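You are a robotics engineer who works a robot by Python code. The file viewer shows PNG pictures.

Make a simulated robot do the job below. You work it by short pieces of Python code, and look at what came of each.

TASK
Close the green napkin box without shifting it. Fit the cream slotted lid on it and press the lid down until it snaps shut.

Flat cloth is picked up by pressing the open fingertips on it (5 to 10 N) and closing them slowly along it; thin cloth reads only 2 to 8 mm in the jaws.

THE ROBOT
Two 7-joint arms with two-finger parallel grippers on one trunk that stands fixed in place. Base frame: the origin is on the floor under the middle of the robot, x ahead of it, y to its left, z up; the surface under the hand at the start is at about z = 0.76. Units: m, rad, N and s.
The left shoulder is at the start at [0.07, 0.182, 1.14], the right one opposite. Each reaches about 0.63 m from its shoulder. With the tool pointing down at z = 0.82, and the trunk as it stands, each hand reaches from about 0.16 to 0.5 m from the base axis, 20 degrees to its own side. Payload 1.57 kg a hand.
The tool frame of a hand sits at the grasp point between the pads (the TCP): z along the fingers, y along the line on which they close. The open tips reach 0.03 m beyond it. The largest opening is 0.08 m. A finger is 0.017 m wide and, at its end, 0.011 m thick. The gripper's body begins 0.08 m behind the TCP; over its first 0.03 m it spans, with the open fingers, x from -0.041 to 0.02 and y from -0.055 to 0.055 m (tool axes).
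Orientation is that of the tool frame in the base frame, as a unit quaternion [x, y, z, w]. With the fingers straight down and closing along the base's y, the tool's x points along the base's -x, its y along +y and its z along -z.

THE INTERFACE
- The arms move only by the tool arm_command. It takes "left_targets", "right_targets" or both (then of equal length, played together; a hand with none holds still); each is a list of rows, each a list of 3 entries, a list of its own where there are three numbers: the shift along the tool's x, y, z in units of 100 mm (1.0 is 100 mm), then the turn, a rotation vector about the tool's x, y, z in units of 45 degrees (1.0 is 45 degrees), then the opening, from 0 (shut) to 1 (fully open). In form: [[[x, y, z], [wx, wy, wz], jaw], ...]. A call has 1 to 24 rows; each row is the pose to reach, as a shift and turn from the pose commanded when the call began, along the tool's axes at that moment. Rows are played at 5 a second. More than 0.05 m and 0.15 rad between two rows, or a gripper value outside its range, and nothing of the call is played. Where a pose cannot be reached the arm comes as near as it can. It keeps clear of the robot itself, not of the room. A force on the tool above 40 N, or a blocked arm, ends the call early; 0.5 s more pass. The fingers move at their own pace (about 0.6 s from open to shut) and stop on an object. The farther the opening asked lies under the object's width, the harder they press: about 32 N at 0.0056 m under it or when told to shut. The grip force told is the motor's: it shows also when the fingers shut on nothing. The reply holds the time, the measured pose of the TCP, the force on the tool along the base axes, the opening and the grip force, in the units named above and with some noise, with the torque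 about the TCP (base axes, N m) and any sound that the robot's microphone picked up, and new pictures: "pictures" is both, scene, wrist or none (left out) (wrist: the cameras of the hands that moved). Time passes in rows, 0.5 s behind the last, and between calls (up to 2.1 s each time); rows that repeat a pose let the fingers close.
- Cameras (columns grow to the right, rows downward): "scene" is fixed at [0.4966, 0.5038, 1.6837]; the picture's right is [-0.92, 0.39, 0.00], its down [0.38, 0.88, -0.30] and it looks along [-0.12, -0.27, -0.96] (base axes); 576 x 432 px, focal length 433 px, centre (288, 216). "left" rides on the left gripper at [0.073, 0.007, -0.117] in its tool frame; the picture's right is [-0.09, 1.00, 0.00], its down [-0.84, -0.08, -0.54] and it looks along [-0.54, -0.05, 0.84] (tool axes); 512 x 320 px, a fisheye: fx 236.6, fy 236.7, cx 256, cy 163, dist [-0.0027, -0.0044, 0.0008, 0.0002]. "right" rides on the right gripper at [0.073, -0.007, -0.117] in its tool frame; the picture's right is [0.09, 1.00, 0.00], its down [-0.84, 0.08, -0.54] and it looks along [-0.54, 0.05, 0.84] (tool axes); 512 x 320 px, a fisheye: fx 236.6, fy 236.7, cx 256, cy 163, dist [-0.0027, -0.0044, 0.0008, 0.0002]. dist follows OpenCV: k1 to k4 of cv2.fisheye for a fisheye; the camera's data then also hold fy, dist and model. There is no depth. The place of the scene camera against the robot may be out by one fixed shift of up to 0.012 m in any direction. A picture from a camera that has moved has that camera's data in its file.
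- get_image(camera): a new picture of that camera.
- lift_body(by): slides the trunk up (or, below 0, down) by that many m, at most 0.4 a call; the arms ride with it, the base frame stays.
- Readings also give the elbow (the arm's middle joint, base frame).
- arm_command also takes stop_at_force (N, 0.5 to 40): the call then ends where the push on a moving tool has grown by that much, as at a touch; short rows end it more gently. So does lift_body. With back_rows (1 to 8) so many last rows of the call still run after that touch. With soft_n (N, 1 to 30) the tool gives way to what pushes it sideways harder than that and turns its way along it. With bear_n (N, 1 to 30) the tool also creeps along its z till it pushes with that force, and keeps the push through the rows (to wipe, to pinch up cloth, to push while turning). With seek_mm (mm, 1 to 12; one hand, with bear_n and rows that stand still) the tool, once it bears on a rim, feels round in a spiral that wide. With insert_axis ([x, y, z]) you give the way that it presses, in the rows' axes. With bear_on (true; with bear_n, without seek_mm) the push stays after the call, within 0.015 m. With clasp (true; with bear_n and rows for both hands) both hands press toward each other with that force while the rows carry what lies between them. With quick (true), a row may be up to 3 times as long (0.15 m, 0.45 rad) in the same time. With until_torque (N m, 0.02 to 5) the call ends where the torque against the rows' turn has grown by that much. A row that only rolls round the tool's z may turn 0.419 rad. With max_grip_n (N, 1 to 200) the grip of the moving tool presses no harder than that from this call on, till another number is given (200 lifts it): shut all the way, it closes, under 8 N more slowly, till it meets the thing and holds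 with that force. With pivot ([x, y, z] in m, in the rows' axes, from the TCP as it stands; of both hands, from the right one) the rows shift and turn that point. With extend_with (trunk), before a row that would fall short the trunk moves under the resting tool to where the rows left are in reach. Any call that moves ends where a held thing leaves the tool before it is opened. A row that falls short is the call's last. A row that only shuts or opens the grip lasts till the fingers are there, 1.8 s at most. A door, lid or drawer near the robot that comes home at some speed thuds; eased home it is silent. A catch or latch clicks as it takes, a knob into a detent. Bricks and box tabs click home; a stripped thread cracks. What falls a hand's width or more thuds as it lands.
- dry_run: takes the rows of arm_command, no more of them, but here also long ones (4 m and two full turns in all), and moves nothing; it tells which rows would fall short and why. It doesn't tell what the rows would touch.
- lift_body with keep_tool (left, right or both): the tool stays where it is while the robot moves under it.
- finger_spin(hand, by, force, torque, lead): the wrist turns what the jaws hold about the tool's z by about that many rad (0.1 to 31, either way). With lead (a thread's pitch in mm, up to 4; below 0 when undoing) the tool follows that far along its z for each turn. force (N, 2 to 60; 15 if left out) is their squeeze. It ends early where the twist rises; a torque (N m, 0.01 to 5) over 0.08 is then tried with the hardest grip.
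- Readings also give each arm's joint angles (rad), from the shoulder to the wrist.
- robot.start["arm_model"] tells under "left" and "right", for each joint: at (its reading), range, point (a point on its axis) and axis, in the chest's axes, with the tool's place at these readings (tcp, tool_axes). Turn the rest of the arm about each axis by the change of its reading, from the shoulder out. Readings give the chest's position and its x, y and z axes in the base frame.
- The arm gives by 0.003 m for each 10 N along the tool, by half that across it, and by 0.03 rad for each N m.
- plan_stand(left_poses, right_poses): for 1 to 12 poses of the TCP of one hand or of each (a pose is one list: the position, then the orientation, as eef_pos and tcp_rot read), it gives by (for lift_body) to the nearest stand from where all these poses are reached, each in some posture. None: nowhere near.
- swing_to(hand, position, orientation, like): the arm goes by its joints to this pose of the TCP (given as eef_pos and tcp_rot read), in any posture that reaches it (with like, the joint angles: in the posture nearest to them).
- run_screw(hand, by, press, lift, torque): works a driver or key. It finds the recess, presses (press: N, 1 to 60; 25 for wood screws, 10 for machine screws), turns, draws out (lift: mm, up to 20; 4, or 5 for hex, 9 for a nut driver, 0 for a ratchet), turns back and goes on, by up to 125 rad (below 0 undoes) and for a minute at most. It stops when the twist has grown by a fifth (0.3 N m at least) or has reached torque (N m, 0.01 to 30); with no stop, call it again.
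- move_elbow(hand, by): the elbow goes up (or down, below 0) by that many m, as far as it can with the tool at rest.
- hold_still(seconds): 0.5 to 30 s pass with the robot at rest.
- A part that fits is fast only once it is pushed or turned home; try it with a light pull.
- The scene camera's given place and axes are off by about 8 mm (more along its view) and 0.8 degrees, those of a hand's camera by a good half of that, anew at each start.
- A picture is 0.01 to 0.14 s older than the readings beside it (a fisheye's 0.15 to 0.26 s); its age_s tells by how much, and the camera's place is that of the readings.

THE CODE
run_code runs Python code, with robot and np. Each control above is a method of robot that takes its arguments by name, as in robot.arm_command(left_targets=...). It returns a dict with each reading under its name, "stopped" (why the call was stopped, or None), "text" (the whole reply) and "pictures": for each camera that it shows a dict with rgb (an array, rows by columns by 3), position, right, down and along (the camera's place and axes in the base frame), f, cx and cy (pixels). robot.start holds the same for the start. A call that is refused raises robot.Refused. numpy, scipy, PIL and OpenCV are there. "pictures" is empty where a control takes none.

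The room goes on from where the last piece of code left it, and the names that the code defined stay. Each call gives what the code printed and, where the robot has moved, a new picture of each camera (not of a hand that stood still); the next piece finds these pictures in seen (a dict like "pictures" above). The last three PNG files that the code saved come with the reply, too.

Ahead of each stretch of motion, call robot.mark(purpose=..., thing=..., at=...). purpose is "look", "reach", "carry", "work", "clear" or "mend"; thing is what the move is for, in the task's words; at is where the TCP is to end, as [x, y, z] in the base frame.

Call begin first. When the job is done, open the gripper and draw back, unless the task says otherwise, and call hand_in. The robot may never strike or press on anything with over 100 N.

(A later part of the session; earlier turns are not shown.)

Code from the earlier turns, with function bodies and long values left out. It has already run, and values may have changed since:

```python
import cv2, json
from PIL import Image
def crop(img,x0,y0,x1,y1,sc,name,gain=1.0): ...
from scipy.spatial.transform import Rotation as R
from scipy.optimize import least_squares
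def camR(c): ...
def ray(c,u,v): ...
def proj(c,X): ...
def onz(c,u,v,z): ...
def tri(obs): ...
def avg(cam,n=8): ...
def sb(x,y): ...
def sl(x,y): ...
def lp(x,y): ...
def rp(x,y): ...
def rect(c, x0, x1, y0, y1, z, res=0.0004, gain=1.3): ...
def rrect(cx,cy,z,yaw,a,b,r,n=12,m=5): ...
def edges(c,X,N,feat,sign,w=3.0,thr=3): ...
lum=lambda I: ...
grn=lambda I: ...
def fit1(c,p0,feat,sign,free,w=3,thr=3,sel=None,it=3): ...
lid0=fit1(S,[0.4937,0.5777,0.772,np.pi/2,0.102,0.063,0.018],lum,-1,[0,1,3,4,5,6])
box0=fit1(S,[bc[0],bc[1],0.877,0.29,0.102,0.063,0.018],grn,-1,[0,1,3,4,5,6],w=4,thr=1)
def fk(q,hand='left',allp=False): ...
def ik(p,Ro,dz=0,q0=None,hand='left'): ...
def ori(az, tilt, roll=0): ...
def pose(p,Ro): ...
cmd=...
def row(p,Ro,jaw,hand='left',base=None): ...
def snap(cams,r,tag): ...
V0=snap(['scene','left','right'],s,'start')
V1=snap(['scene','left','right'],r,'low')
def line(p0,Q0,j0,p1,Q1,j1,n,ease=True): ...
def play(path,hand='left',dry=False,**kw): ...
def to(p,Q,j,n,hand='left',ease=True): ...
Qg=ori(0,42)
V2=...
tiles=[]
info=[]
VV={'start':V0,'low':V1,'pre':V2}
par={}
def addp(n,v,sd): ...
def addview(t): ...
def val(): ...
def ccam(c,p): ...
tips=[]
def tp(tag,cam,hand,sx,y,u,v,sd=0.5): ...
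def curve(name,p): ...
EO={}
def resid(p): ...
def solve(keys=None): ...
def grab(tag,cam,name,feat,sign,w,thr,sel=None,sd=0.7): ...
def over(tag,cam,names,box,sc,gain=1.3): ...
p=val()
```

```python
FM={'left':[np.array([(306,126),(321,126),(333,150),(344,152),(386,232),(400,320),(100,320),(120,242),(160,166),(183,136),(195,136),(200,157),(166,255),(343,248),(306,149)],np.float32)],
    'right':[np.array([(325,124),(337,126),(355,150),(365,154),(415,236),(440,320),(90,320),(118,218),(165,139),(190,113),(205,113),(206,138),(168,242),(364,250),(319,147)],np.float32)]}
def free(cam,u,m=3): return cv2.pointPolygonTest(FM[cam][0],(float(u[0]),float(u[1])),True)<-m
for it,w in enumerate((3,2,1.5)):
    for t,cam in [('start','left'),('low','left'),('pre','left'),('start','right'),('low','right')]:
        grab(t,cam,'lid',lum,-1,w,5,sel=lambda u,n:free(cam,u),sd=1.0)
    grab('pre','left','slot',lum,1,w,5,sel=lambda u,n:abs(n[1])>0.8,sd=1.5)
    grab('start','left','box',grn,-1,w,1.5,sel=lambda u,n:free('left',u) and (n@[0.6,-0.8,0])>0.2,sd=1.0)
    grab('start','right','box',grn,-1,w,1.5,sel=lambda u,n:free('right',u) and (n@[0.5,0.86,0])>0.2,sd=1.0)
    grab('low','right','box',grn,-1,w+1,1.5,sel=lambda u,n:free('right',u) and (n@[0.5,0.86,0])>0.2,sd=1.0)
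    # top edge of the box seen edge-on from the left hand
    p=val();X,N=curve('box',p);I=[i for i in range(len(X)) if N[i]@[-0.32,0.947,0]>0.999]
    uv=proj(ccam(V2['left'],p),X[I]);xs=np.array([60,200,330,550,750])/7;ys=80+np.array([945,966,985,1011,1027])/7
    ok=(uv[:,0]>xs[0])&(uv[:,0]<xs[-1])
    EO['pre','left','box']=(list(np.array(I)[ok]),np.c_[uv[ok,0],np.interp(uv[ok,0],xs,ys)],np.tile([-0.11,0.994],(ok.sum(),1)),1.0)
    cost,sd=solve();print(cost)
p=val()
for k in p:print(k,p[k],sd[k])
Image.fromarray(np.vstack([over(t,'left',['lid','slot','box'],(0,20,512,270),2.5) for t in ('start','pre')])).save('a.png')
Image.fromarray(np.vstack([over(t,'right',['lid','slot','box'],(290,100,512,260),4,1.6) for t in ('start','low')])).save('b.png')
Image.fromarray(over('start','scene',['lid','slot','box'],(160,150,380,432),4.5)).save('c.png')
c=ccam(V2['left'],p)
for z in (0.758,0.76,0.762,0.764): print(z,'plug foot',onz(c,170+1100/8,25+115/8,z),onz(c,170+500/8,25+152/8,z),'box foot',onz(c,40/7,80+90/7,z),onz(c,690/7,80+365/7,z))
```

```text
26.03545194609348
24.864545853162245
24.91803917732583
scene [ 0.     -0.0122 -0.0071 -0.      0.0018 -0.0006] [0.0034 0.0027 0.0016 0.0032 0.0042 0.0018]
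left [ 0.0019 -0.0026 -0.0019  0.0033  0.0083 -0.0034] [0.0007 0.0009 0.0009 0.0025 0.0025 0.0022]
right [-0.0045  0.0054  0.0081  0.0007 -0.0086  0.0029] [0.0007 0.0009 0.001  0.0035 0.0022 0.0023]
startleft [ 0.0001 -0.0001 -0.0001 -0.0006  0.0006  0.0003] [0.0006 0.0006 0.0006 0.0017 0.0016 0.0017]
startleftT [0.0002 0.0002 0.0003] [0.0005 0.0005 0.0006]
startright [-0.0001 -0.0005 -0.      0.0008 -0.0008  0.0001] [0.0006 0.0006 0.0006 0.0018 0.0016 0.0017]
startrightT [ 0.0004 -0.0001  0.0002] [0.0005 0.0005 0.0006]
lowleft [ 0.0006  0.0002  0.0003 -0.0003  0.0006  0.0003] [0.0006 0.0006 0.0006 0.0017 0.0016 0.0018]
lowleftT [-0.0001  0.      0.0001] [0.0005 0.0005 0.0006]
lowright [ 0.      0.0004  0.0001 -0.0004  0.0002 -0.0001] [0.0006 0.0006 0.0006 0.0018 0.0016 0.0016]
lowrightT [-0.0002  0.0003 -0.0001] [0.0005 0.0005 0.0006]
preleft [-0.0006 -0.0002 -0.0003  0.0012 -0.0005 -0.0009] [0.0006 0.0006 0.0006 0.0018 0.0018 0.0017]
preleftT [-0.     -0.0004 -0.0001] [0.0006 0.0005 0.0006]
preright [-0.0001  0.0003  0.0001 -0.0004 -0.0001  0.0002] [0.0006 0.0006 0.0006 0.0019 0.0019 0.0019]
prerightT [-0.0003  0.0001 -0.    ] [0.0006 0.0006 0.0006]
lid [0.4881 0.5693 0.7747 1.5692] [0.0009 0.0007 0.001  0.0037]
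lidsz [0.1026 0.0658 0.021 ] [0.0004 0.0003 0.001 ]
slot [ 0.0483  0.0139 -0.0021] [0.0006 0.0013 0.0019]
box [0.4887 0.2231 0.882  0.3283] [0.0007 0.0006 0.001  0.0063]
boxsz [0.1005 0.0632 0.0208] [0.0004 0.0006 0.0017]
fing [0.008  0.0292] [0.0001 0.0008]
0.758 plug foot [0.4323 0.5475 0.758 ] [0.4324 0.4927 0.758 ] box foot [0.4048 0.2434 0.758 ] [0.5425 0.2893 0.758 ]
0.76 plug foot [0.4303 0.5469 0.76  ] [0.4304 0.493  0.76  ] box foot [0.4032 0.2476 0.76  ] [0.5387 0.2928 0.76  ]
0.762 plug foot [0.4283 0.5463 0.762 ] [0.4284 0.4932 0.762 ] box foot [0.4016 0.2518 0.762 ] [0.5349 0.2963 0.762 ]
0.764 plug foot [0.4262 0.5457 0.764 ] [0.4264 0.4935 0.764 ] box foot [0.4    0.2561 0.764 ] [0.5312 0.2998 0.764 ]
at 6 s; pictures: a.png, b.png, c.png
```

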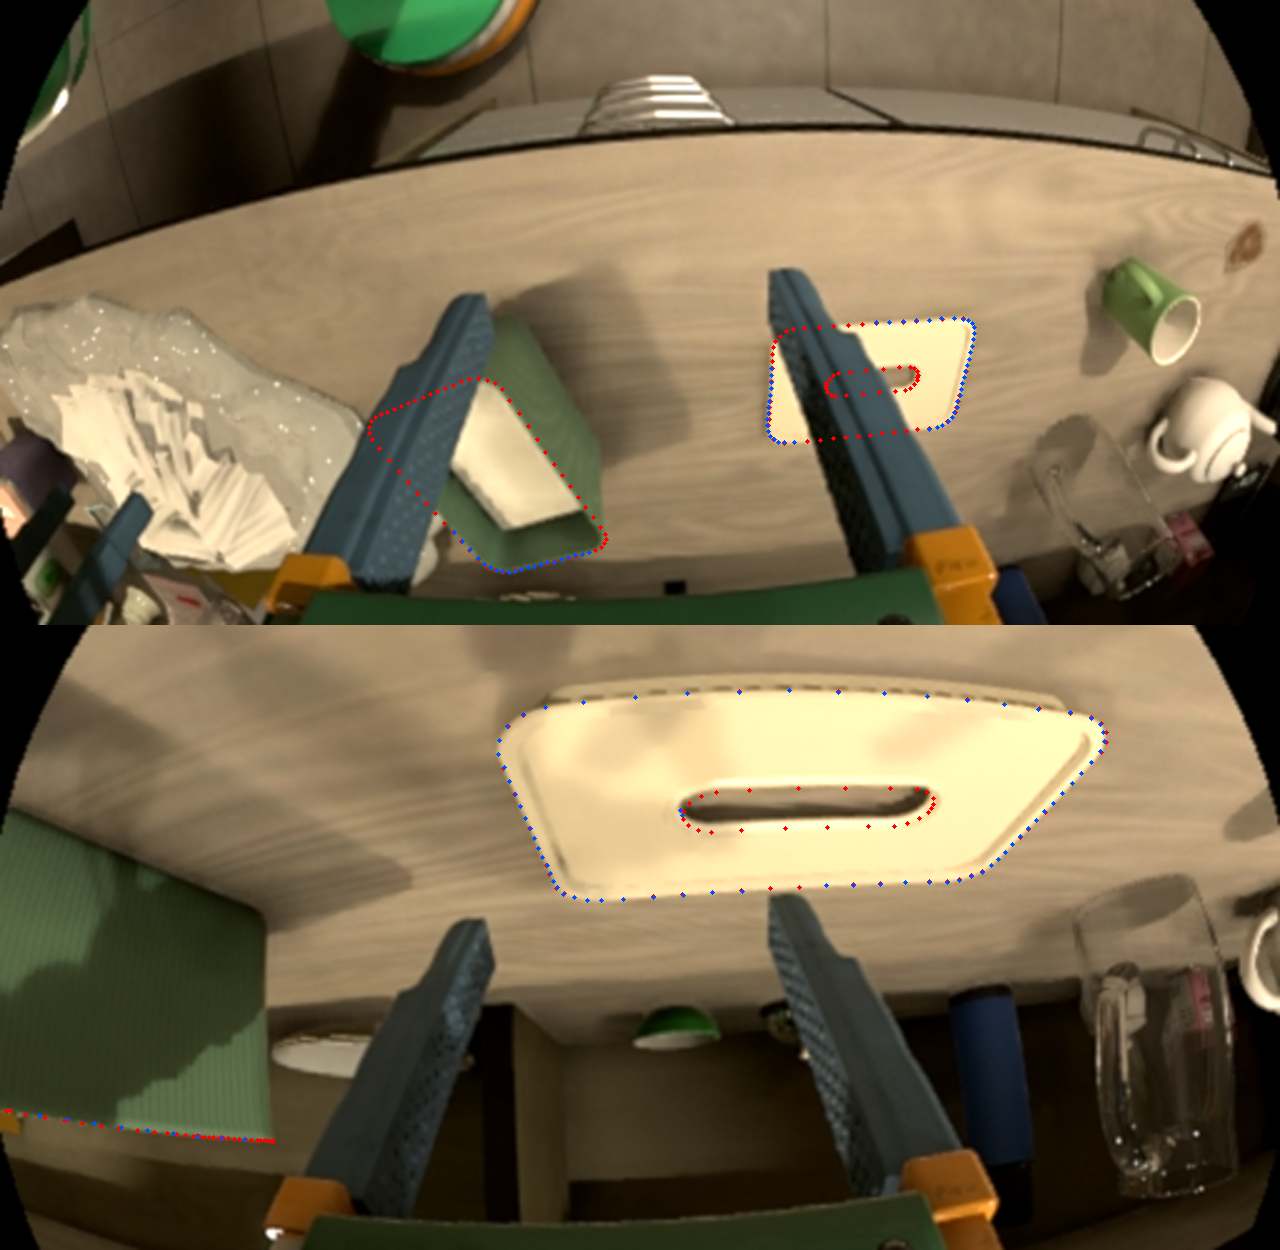

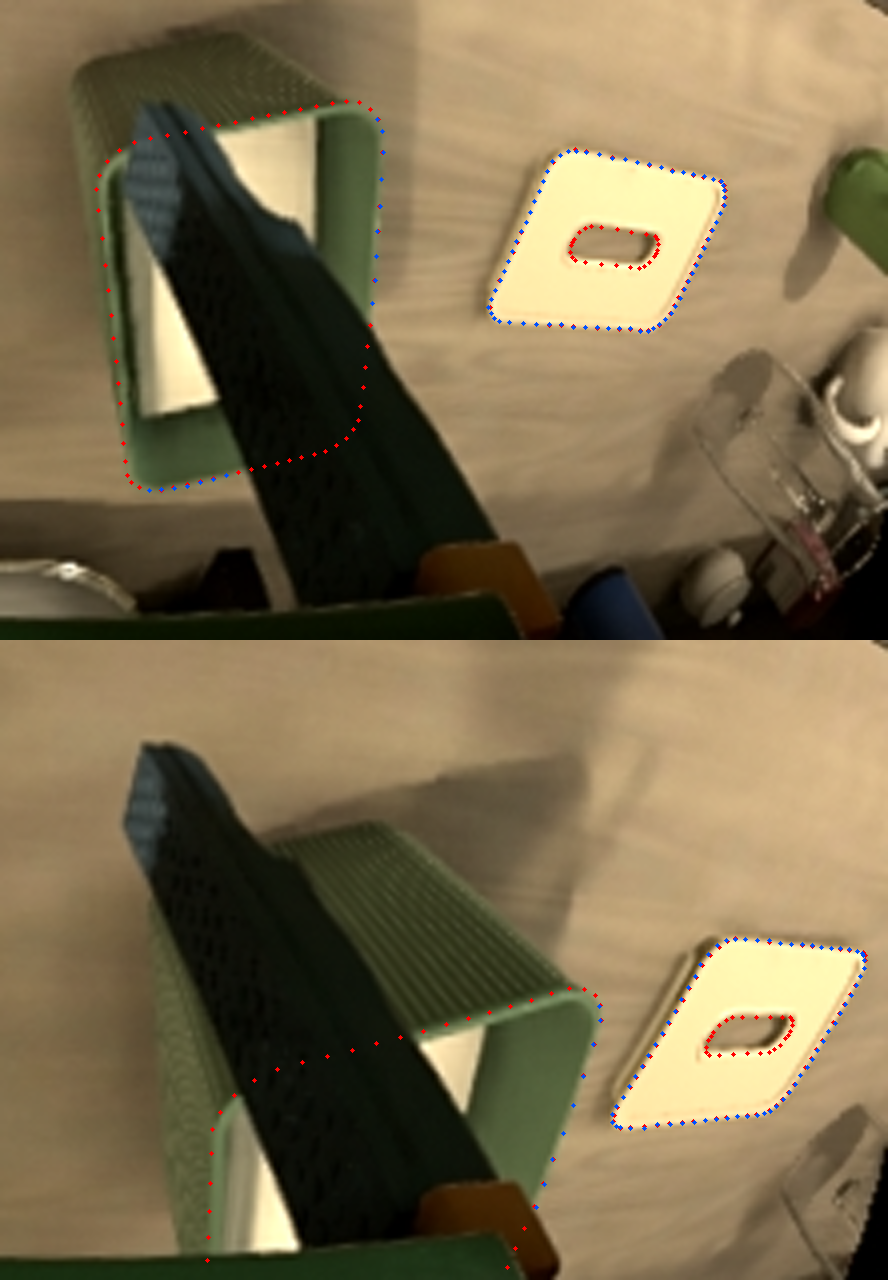

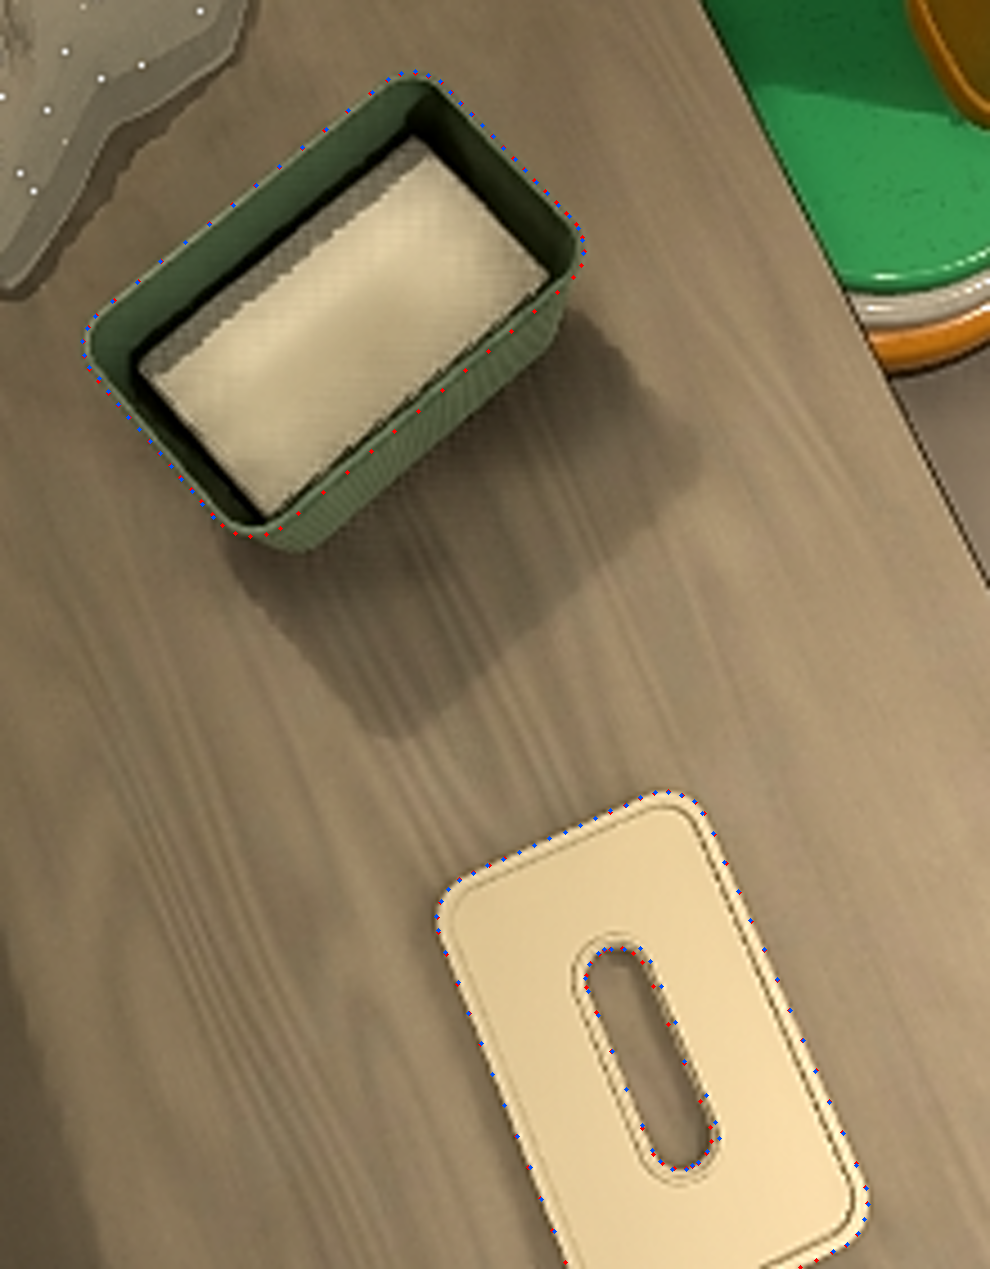

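```python
def onx(c,u,v,x):
    o,d=ray(c,u,v); return o+d*(x-o[0])/d[0]
c=ccam(V2['left'],p)
print('slot near',onx(c,170+1100/8,25+480/8,0.472),'far bottom',onx(c,170+1100/8,25+587/8,0.503))
off=cmd['left'][0]-(V2['left']['tcp']+p['preleftT']);print(off)
g_meas=np.array([0.4735,0.4948,0.7908]); g=g_meas+off
p0=cmd['left'][0].copy(); ctrl=np.array([g[0],g[1],p0[2]-0.018])
path=[]
for i in range(1,9):
    t=i/8
    q=(1-t)**3*p0+3*(1-t)**2*t*ctrl+3*(1-t)*t*t*(g+[0,0,0.02])+t**3*g
    path.append((q,Qg,max(0.87,1-0.04*i)))
d=play(path,dry=True);print(d)
if d.startswith('every'):
    robot.mark(purpose='reach',thing='cream slotted lid',at=list(g_meas))
    r=play(path,stop_at_force=5);print(r['text'])
    V3=snap(['scene','left','right'],r,'grasp');VV['grasp']=V3;addview('grasp')
    Image.fromarray(over('grasp','left',['lid','slot'],(150,80,480,220),4,1.1)).save('a.png')
    Image.fromarray(over('grasp','right',['lid','slot'],(420,150,512,240),10,1.3)).save('b.png')
    Image.fromarray(over('grasp','scene',['lid','slot'],(235,290,385,432),6,1.3)).save('c.png')
```

```text
slot near [0.472  0.5499 0.7731] far bottom [0.503  0.555  0.7682]
[0.0025 0.0017 0.0004]
left hand would fall short: row 8 (row 8: joint 1, 5 at its end (1 is at the shoulder); short by 0.005 m and 0.0 rad; another posture of the arm reaches the last pose; with extend_with the robot looks for a place from which the rows are in reach)
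at 6 s; pictures: scene
```

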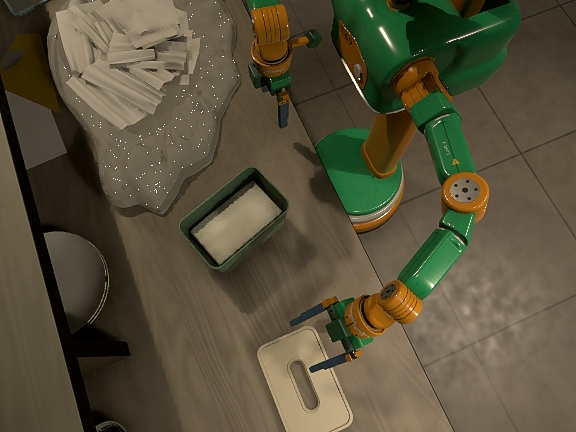

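```python
def grasp_path(tilt,zc=0.7630):
    Q=ori(0,tilt); t_=np.radians(tilt)
    corner=np.array([0.4879-0.004*(1/np.tan(t_)-np.tan(t_)),0.4948,zc])
    gm=corner-Q@np.array([0.008,0,0.0295]); g=gm+off
    p0=cmd['left'][0].copy(); ctrl=np.array([g[0],g[1],p0[2]-0.018]);path=[]
    for i in range(1,9):
        t=i/8
        q=(1-t)**3*p0+3*(1-t)**2*t*ctrl+3*(1-t)*t*t*(g+[0,0,0.02])+t**3*g
        path.append((q,ori(0,42+(tilt-42)*min(1,i/5)),max(0.87,1-0.04*i)))
    return path,gm,Q
for tilt in (43,44,45,46,47):
    path,gm,Q=grasp_path(tilt)
    Rz=R.from_euler('z',p['box'][3]-p['lid'][3]).as_matrix()
    pl=p['box'][:3]+[0,0,0.003]+Rz@(gm-p['lid'][:3])+off
    rest=[(path[-1][0]+[0,0,0.02],Q,0.5),(np.array([0.44,0.47,0.935]),Q,0.5),(pl+[0,0,0.035],Rz@Q,0.5),(pl,Rz@Q,0.5)]
    print(tilt,gm,pl,play(path+rest,dry=True))
```

```text
43 [0.4731 0.4948 0.79  ] [0.4159 0.2149 0.9007] every row is in reach
44 [0.4729 0.4948 0.7898] [0.4158 0.2151 0.9005] every row is in reach
45 [0.4727 0.4948 0.7895] [0.4158 0.2152 0.9002] every row is in reach
46 [0.4725 0.4948 0.7892] [0.4157 0.2154 0.8999] every row is in reach
47 [0.4723 0.4948 0.789 ] [0.4156 0.2156 0.8997] every row is in reach
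at 6 s; pictures: scene
```

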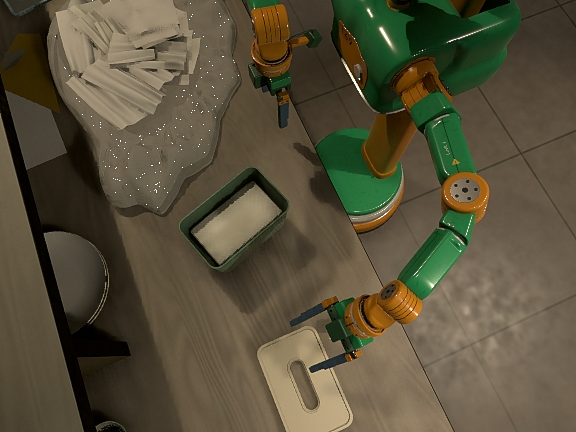

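```python
path,gm,Qg=grasp_path(45,0.7635)
robot.mark(purpose='reach',thing='cream slotted lid',at=[float(x) for x in gm])
r=play(path,stop_at_force=5);print(r['text'],gm)
V3=snap(['scene','left','right'],r,'grasp');VV['grasp']=V3;addview('grasp')
Image.fromarray(over('grasp','left',['lid','slot'],(150,60,490,220),4,1.1)).save('a.png')
Image.fromarray(over('grasp','right',['lid','slot'],(420,150,512,240),10,1.3)).save('b.png')
Image.fromarray(over('grasp','scene',['lid','slot'],(235,290,385,432),6,1.3)).save('c.png')
```

```text
t: 9.0
left_eef_pos: [0.47, 0.4964, 0.7897]
left_tcp_rot: [0.0, 0.924, -0.003, 0.382]
left_wrist_force: [0.9, 0.8, 0.1]
left_torque: [-0.01, -0.06, -0.03]
left_finger_gap: 0.0699
left_finger_force: 0.0
left_joint angles: [-1.164, 1.96, 0.538, 0.84, 2.824, -0.613, -0.969]
left_elbow: [0.1628, 0.3779, 0.9975]
right_eef_pos: [0.3276, 0.0424, 0.9302]
right_tcp_rot: [0.0, 1.0, -0.001, -0.001]
right_wrist_force: [-0.3, 0.3, 0.2]
right_torque: [-0.01, 0.0, 0.01]
right_finger_gap: 0.0798
right_finger_force: 0.0
right_joint angles: [1.943, -0.098, -1.283, 1.185, -1.304, 1.929, -1.758]
right_elbow: [0.2667, -0.1397, 1.0625]
left joints allow a turn about the tool's z of: [1.92, -3.84]
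trunk travel left (down, up): [-0.618, 0.322]
chest position: [0.0026, 0.0018, 0.98]
chest axes: [[1.0, 0.0, -0.0026], [0.0, 1.0, -0.0026], [0.0026, 0.0026, 1.0]] [0.4727 0.4948 0.79  ]
at 9 s; pictures: scene, left, a.png, b.png, c.png
```

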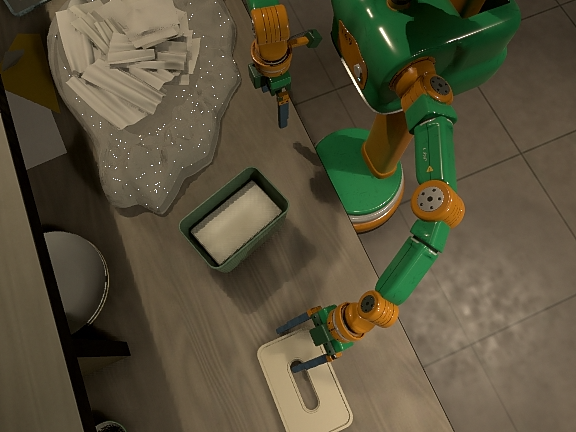

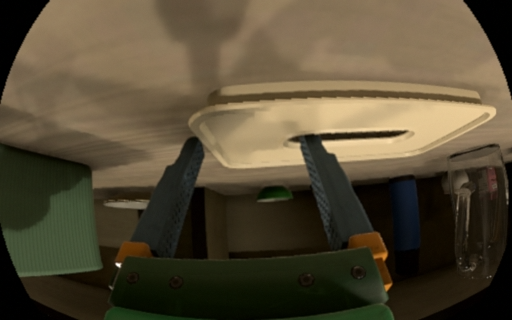

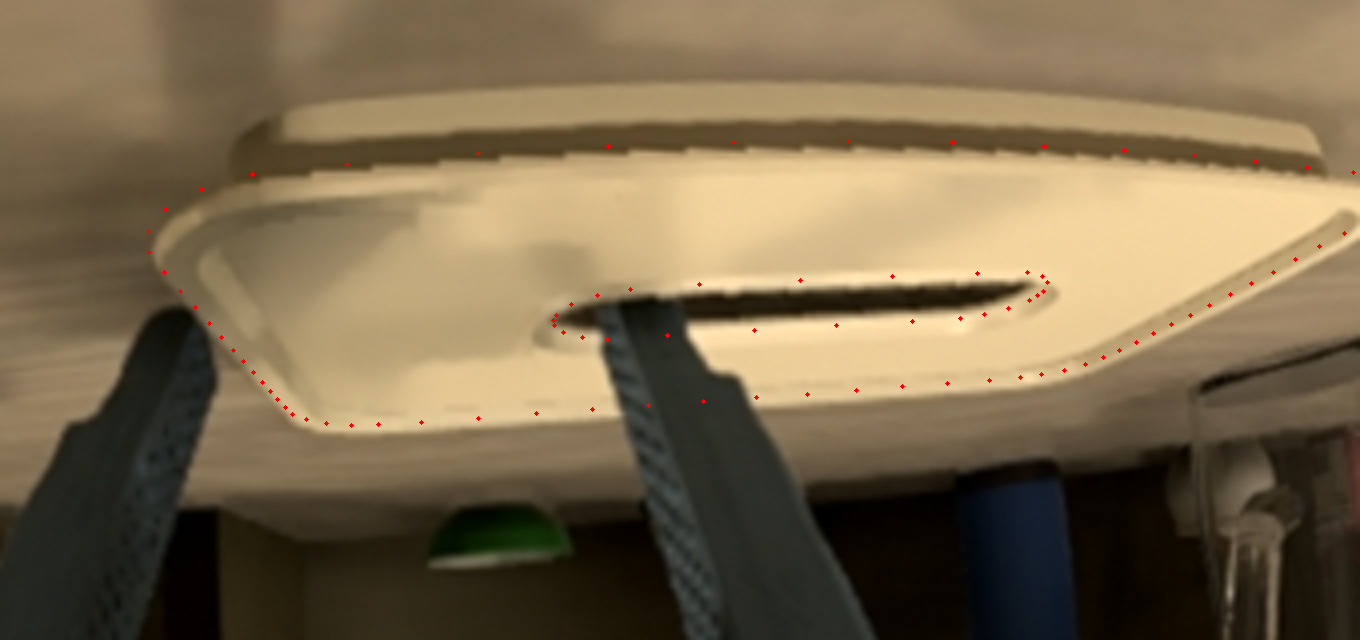

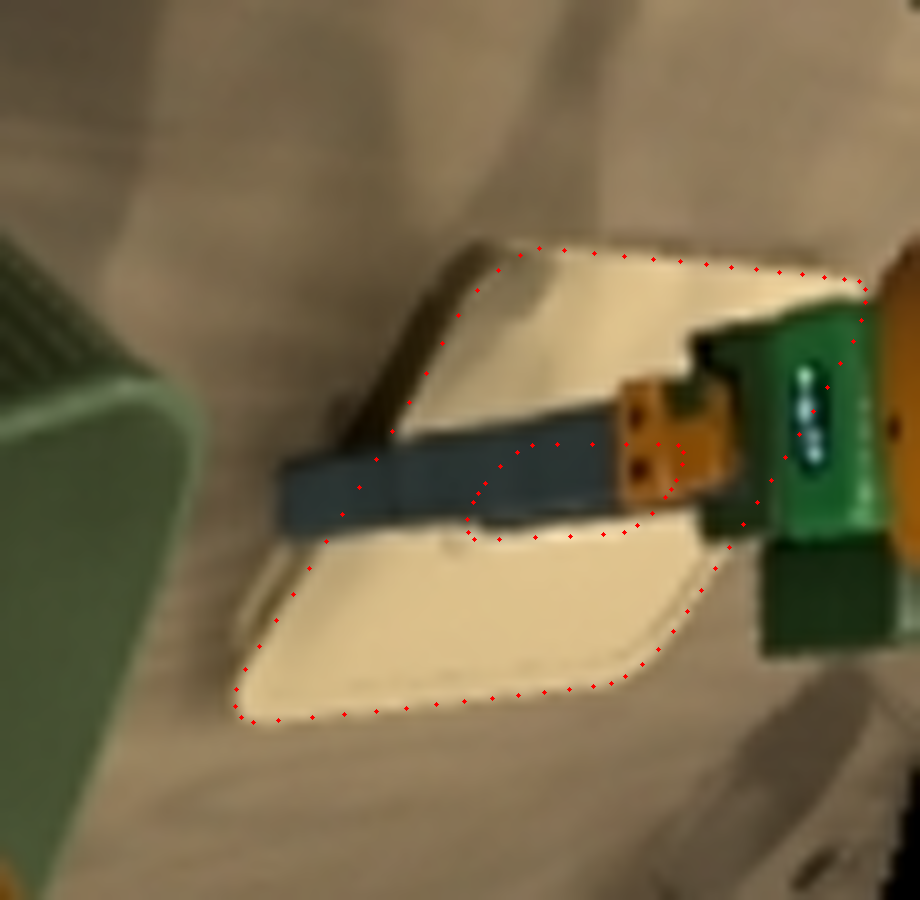

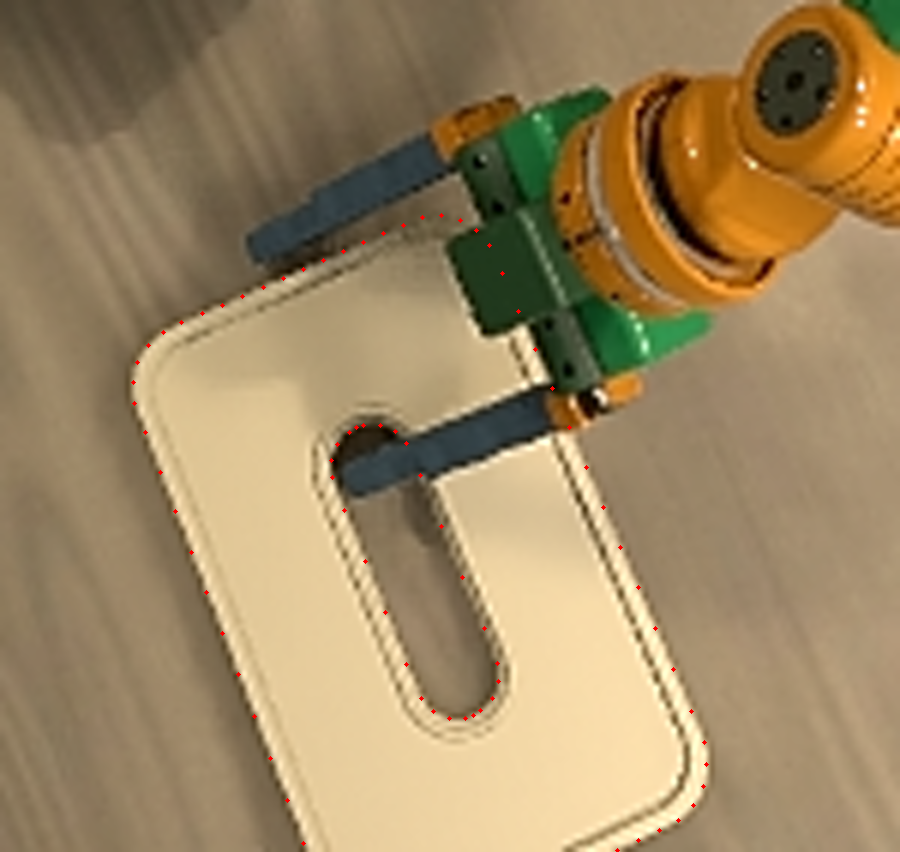

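```python
tp('grasp','scene','left',-1,-.035,235+254/6,290+267/6);tp('grasp','scene','left',-1,.035,235+341/6,290+471/6,1.0)
for w in (4,2):
    grab('grasp','left','lid',lum,-1,w,5,sel=lambda u,n:n[0]>-0.3 and not(295<u[0]<345) and not(194<u[0]<210),sd=1.0)
    cost,sd=solve();print(cost)
p=val()
for k in ('scene','left','right','lid','lidsz','box','boxsz','fing','graspleft','graspleftT','preleft'):print(k,p[k],sd[k])
c=ccam(V3['left'],p)
print('slot near',onx(c,150+800/4,60+287/4,0.472),'far bottom',onx(c,150+800/4,60+315/4,0.503))
print('plug foot',[onz(c,150+800/4,60+81/4,z) for z in (0.758,0.76,0.762)],'flange bottom',onx(c,150+800/4,60+149/4,0.4225))
hc=V3['left']
for sx in(1,-1):print(hc['tcp']+p['graspleftT']+hc['rot']@np.array([sx*.008,.035,.0295]),proj(c,hc['tcp']+p['graspleftT']+hc['rot']@np.array([sx*.008,-.035,.0295])))
print(R.from_matrix(hc['rot']@Qg.T).as_rotvec())
Image.fromarray(over('grasp','left',['lid','slot'],(170,100,340,190),8,1.1)).save('a.png')
Image.fromarray(rect(ccam(V3['scene'],p),0.44,0.54,0.44,0.58,0.772,0.00015)).save('b.png')
```

```text
31.510633879192415
30.912753922203027
scene [-0.0013 -0.0116 -0.0067  0.0005  0.004  -0.0022] [0.0034 0.0026 0.0015 0.0031 0.0042 0.0017]
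left [ 0.0015 -0.003  -0.002   0.0035  0.0097 -0.0039] [0.0006 0.0008 0.0009 0.0023 0.0023 0.0019]
right [-0.0047  0.0054  0.0082  0.0011 -0.0069  0.0027] [0.0007 0.0009 0.001  0.0035 0.0022 0.0023]
lid [0.4871 0.5695 0.7754 1.5698] [0.0008 0.0006 0.0009 0.0035]
lidsz [0.1024 0.0657 0.0209] [0.0003 0.0003 0.001 ]
box [0.4883 0.2237 0.882  0.3298] [0.0006 0.0006 0.001  0.0062]
boxsz [0.1005 0.0631 0.0207] [0.0004 0.0006 0.0017]
fing [0.008  0.0293] [0.0001 0.0008]
graspleft [-0.0004 -0.0007  0.      0.0013 -0.0005 -0.001 ] [0.0005 0.0005 0.0007 0.0018 0.0019 0.0018]
graspleftT [ 0.0007 -0.0004  0.    ] [0.0006 0.0006 0.0007]
preleft [-0.0004  0.0003 -0.0004  0.0003 -0.     -0.0001] [0.0005 0.0005 0.0006 0.0017 0.0018 0.0016]
slot near [0.472  0.5594 0.7729] far bottom [0.503  0.5708 0.7681]
plug foot [array([0.434 , 0.5501, 0.758 ]), array([0.4308, 0.5486, 0.76  ]), array([0.4275, 0.5471, 0.762 ])] flange bottom [0.4225 0.5427 0.7739]
[0.4859 0.5308 0.763 ] [[201.5567 135.2746]]
[0.4973 0.5308 0.7743] [[205.771  154.8841]]
[-0.0055  0.0014 -0.0023]
at 9 s; pictures: a.png, b.png
```

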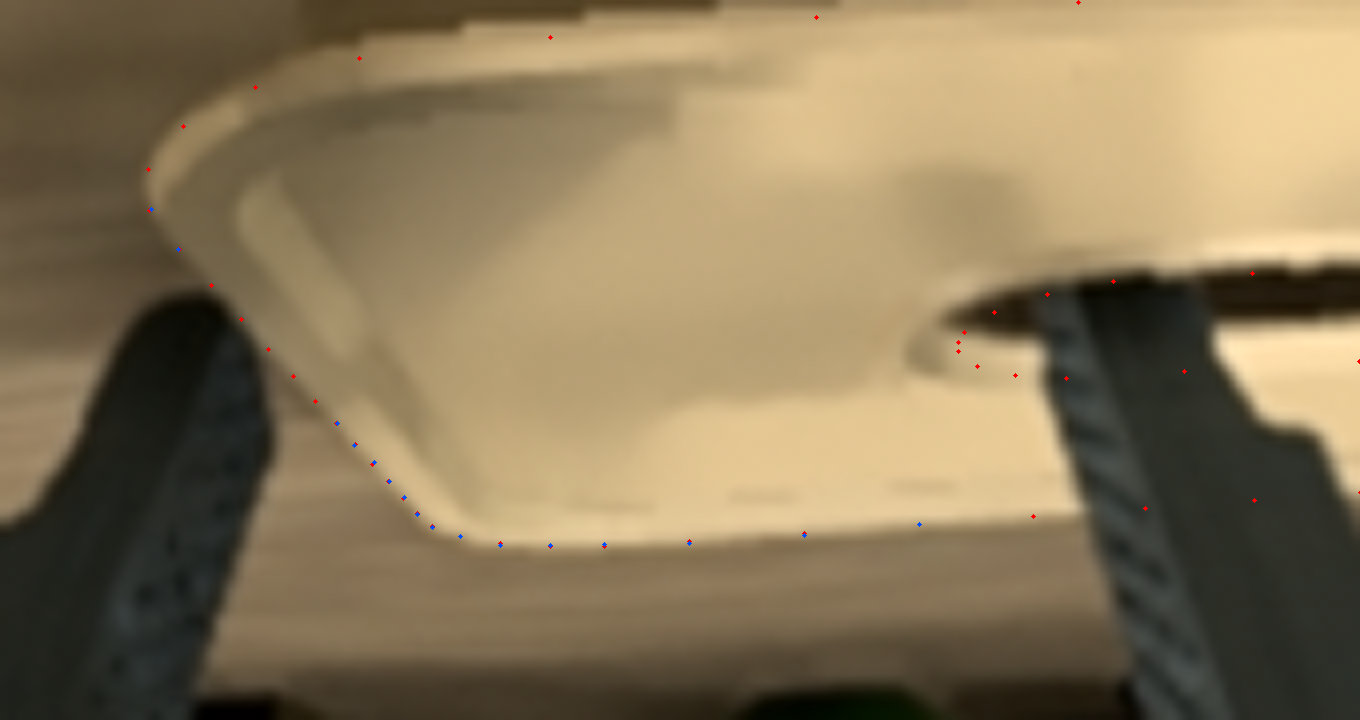

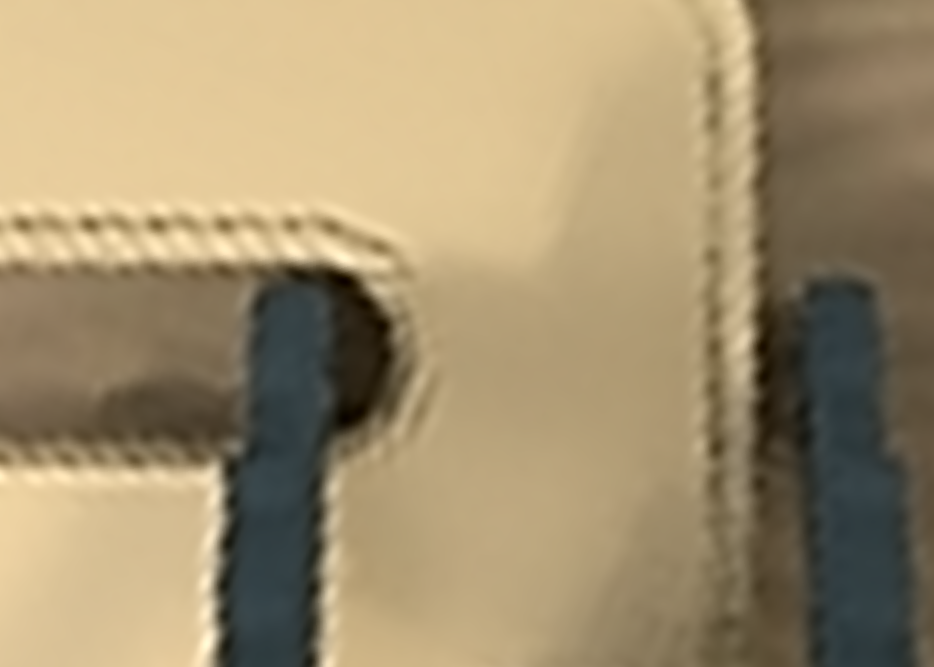

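```python
r=play([(cmd['left'][0]+[0.0007,-0.0005,0],Qg,0.0)],max_grip_n=28);print(r['text'])
V4=snap(['scene','left','right'],r,'shut');VV['shut']=V4;addview('shut')
Image.fromarray(over('shut','left',['lid','slot'],(150,60,512,220),4,1.1)).save('a.png')
Image.fromarray(over('shut','scene',['lid','slot'],(235,290,385,432),6,1.3)).save('c.png')
```

```text
t: 14.1
left_eef_pos: [0.4726, 0.4955, 0.7918]
left_tcp_rot: [0.004, 0.924, 0.006, 0.383]
left_wrist_force: [0.0, 0.3, 1.9]
left_torque: [0.31, -0.06, 0.0]
left_finger_gap: 0.0544
left_finger_force: 22.9
left_joint angles: [-1.147, 1.962, 0.517, 0.855, 2.813, -0.593, -0.965]
left_elbow: [0.1636, 0.3804, 1.0008]
right_eef_pos: [0.3274, 0.0422, 0.9302]
right_tcp_rot: [0.0, 1.0, -0.001, -0.001]
right_wrist_force: [0.0, 0.8, 1.2]
right_torque: [0.01, 0.0, 0.0]
right_finger_gap: 0.0798
right_finger_force: 0.0
right_joint angles: [1.943, -0.099, -1.283, 1.182, -1.306, 1.929, -1.758]
right_elbow: [0.2667, -0.1388, 1.0623]
left joints allow a turn about the tool's z of: [1.92, -3.84]
trunk travel left (down, up): [-0.618, 0.322]
chest position: [0.0023, 0.0013, 0.98]
chest axes: [[1.0, 0.0, -0.0023], [0.0, 1.0, -0.002], [0.0023, 0.002, 1.0]]
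at 16 s; pictures: scene, left, a.png, c.png
```

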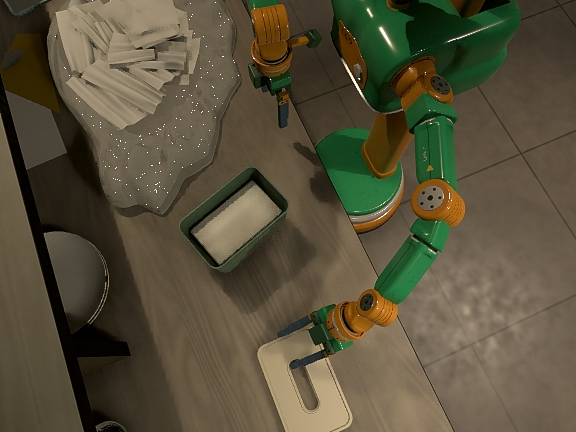

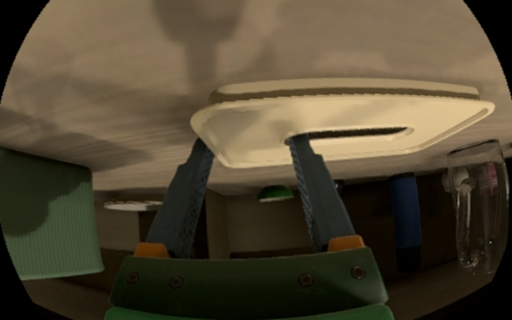

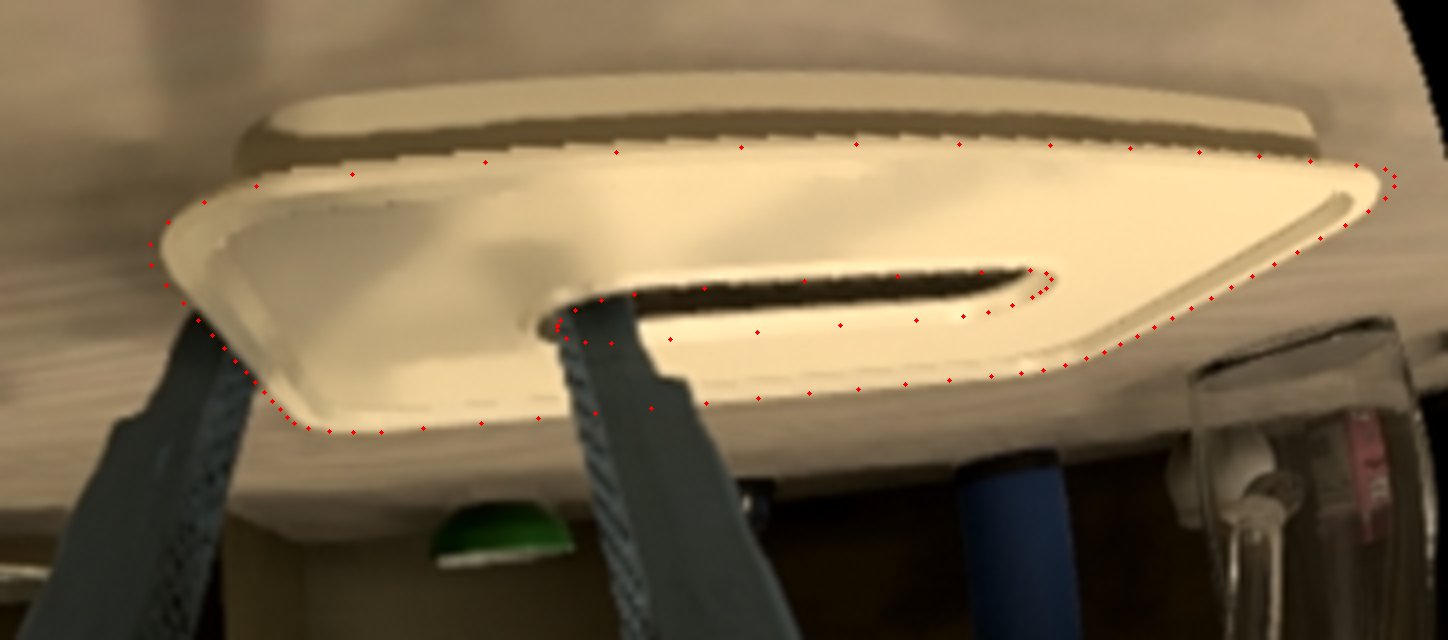

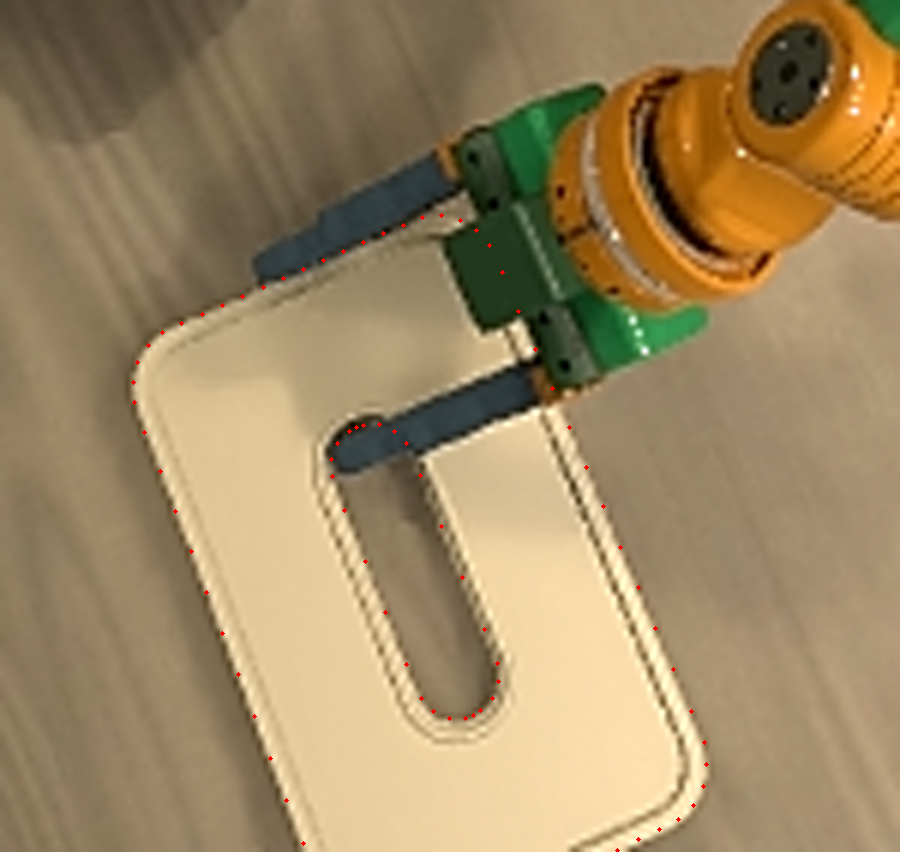

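```python
robot.mark(purpose='carry',thing='cream slotted lid',at=[0.414,0.214,0.902])
path=to(cmd['left'][0]+[-0.008,-0.004,0.025],Qg,0.0,4)
r=play(path);print(r['text'])
V5=snap(['scene','left','right'],r,'lift');VV['lift']=V5;addview('lift')
Image.fromarray(over('lift','left',[],(150,30,512,220),4,1.1)).save('a.png')
Image.fromarray(over('lift','right',[],(420,150,512,240),10,1.3)).save('b.png')
Image.fromarray(over('lift','scene',['lid','slot'],(235,290,385,432),6,1.3)).save('c.png')
```

```text
t: 17.4
left_eef_pos: [0.4641, 0.4911, 0.8144]
left_tcp_rot: [-0.001, 0.924, -0.001, 0.381]
left_wrist_force: [-0.3, 0.7, -1.3]
left_torque: [-0.04, 0.0, 0.02]
left_finger_gap: 0.0526
left_finger_force: 22.2
left_joint angles: [-0.901, 1.922, 0.379, 0.97, 2.662, -0.614, -0.831]
left_elbow: [0.1471, 0.3839, 1.0159]
right_eef_pos: [0.3276, 0.0425, 0.9302]
right_tcp_rot: [0.001, 1.0, -0.001, -0.001]
right_wrist_force: [0.6, 0.8, 0.3]
right_torque: [0.05, 0.0, -0.01]
right_finger_gap: 0.0798
right_finger_force: 0.0
right_joint angles: [1.943, -0.098, -1.283, 1.183, -1.304, 1.929, -1.758]
right_elbow: [0.2653, -0.1396, 1.0639]
left joints allow a turn about the tool's z of: [2.269, -3.84]
trunk travel left (down, up): [-0.618, 0.322]
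chest position: [0.0026, 0.0019, 0.9799]
chest axes: [[1.0, 0.0, -0.0026], [0.0, 1.0, -0.0027], [0.0026, 0.0027, 1.0]]
at 17 s; pictures: scene, left, a.png, b.png, c.png
```

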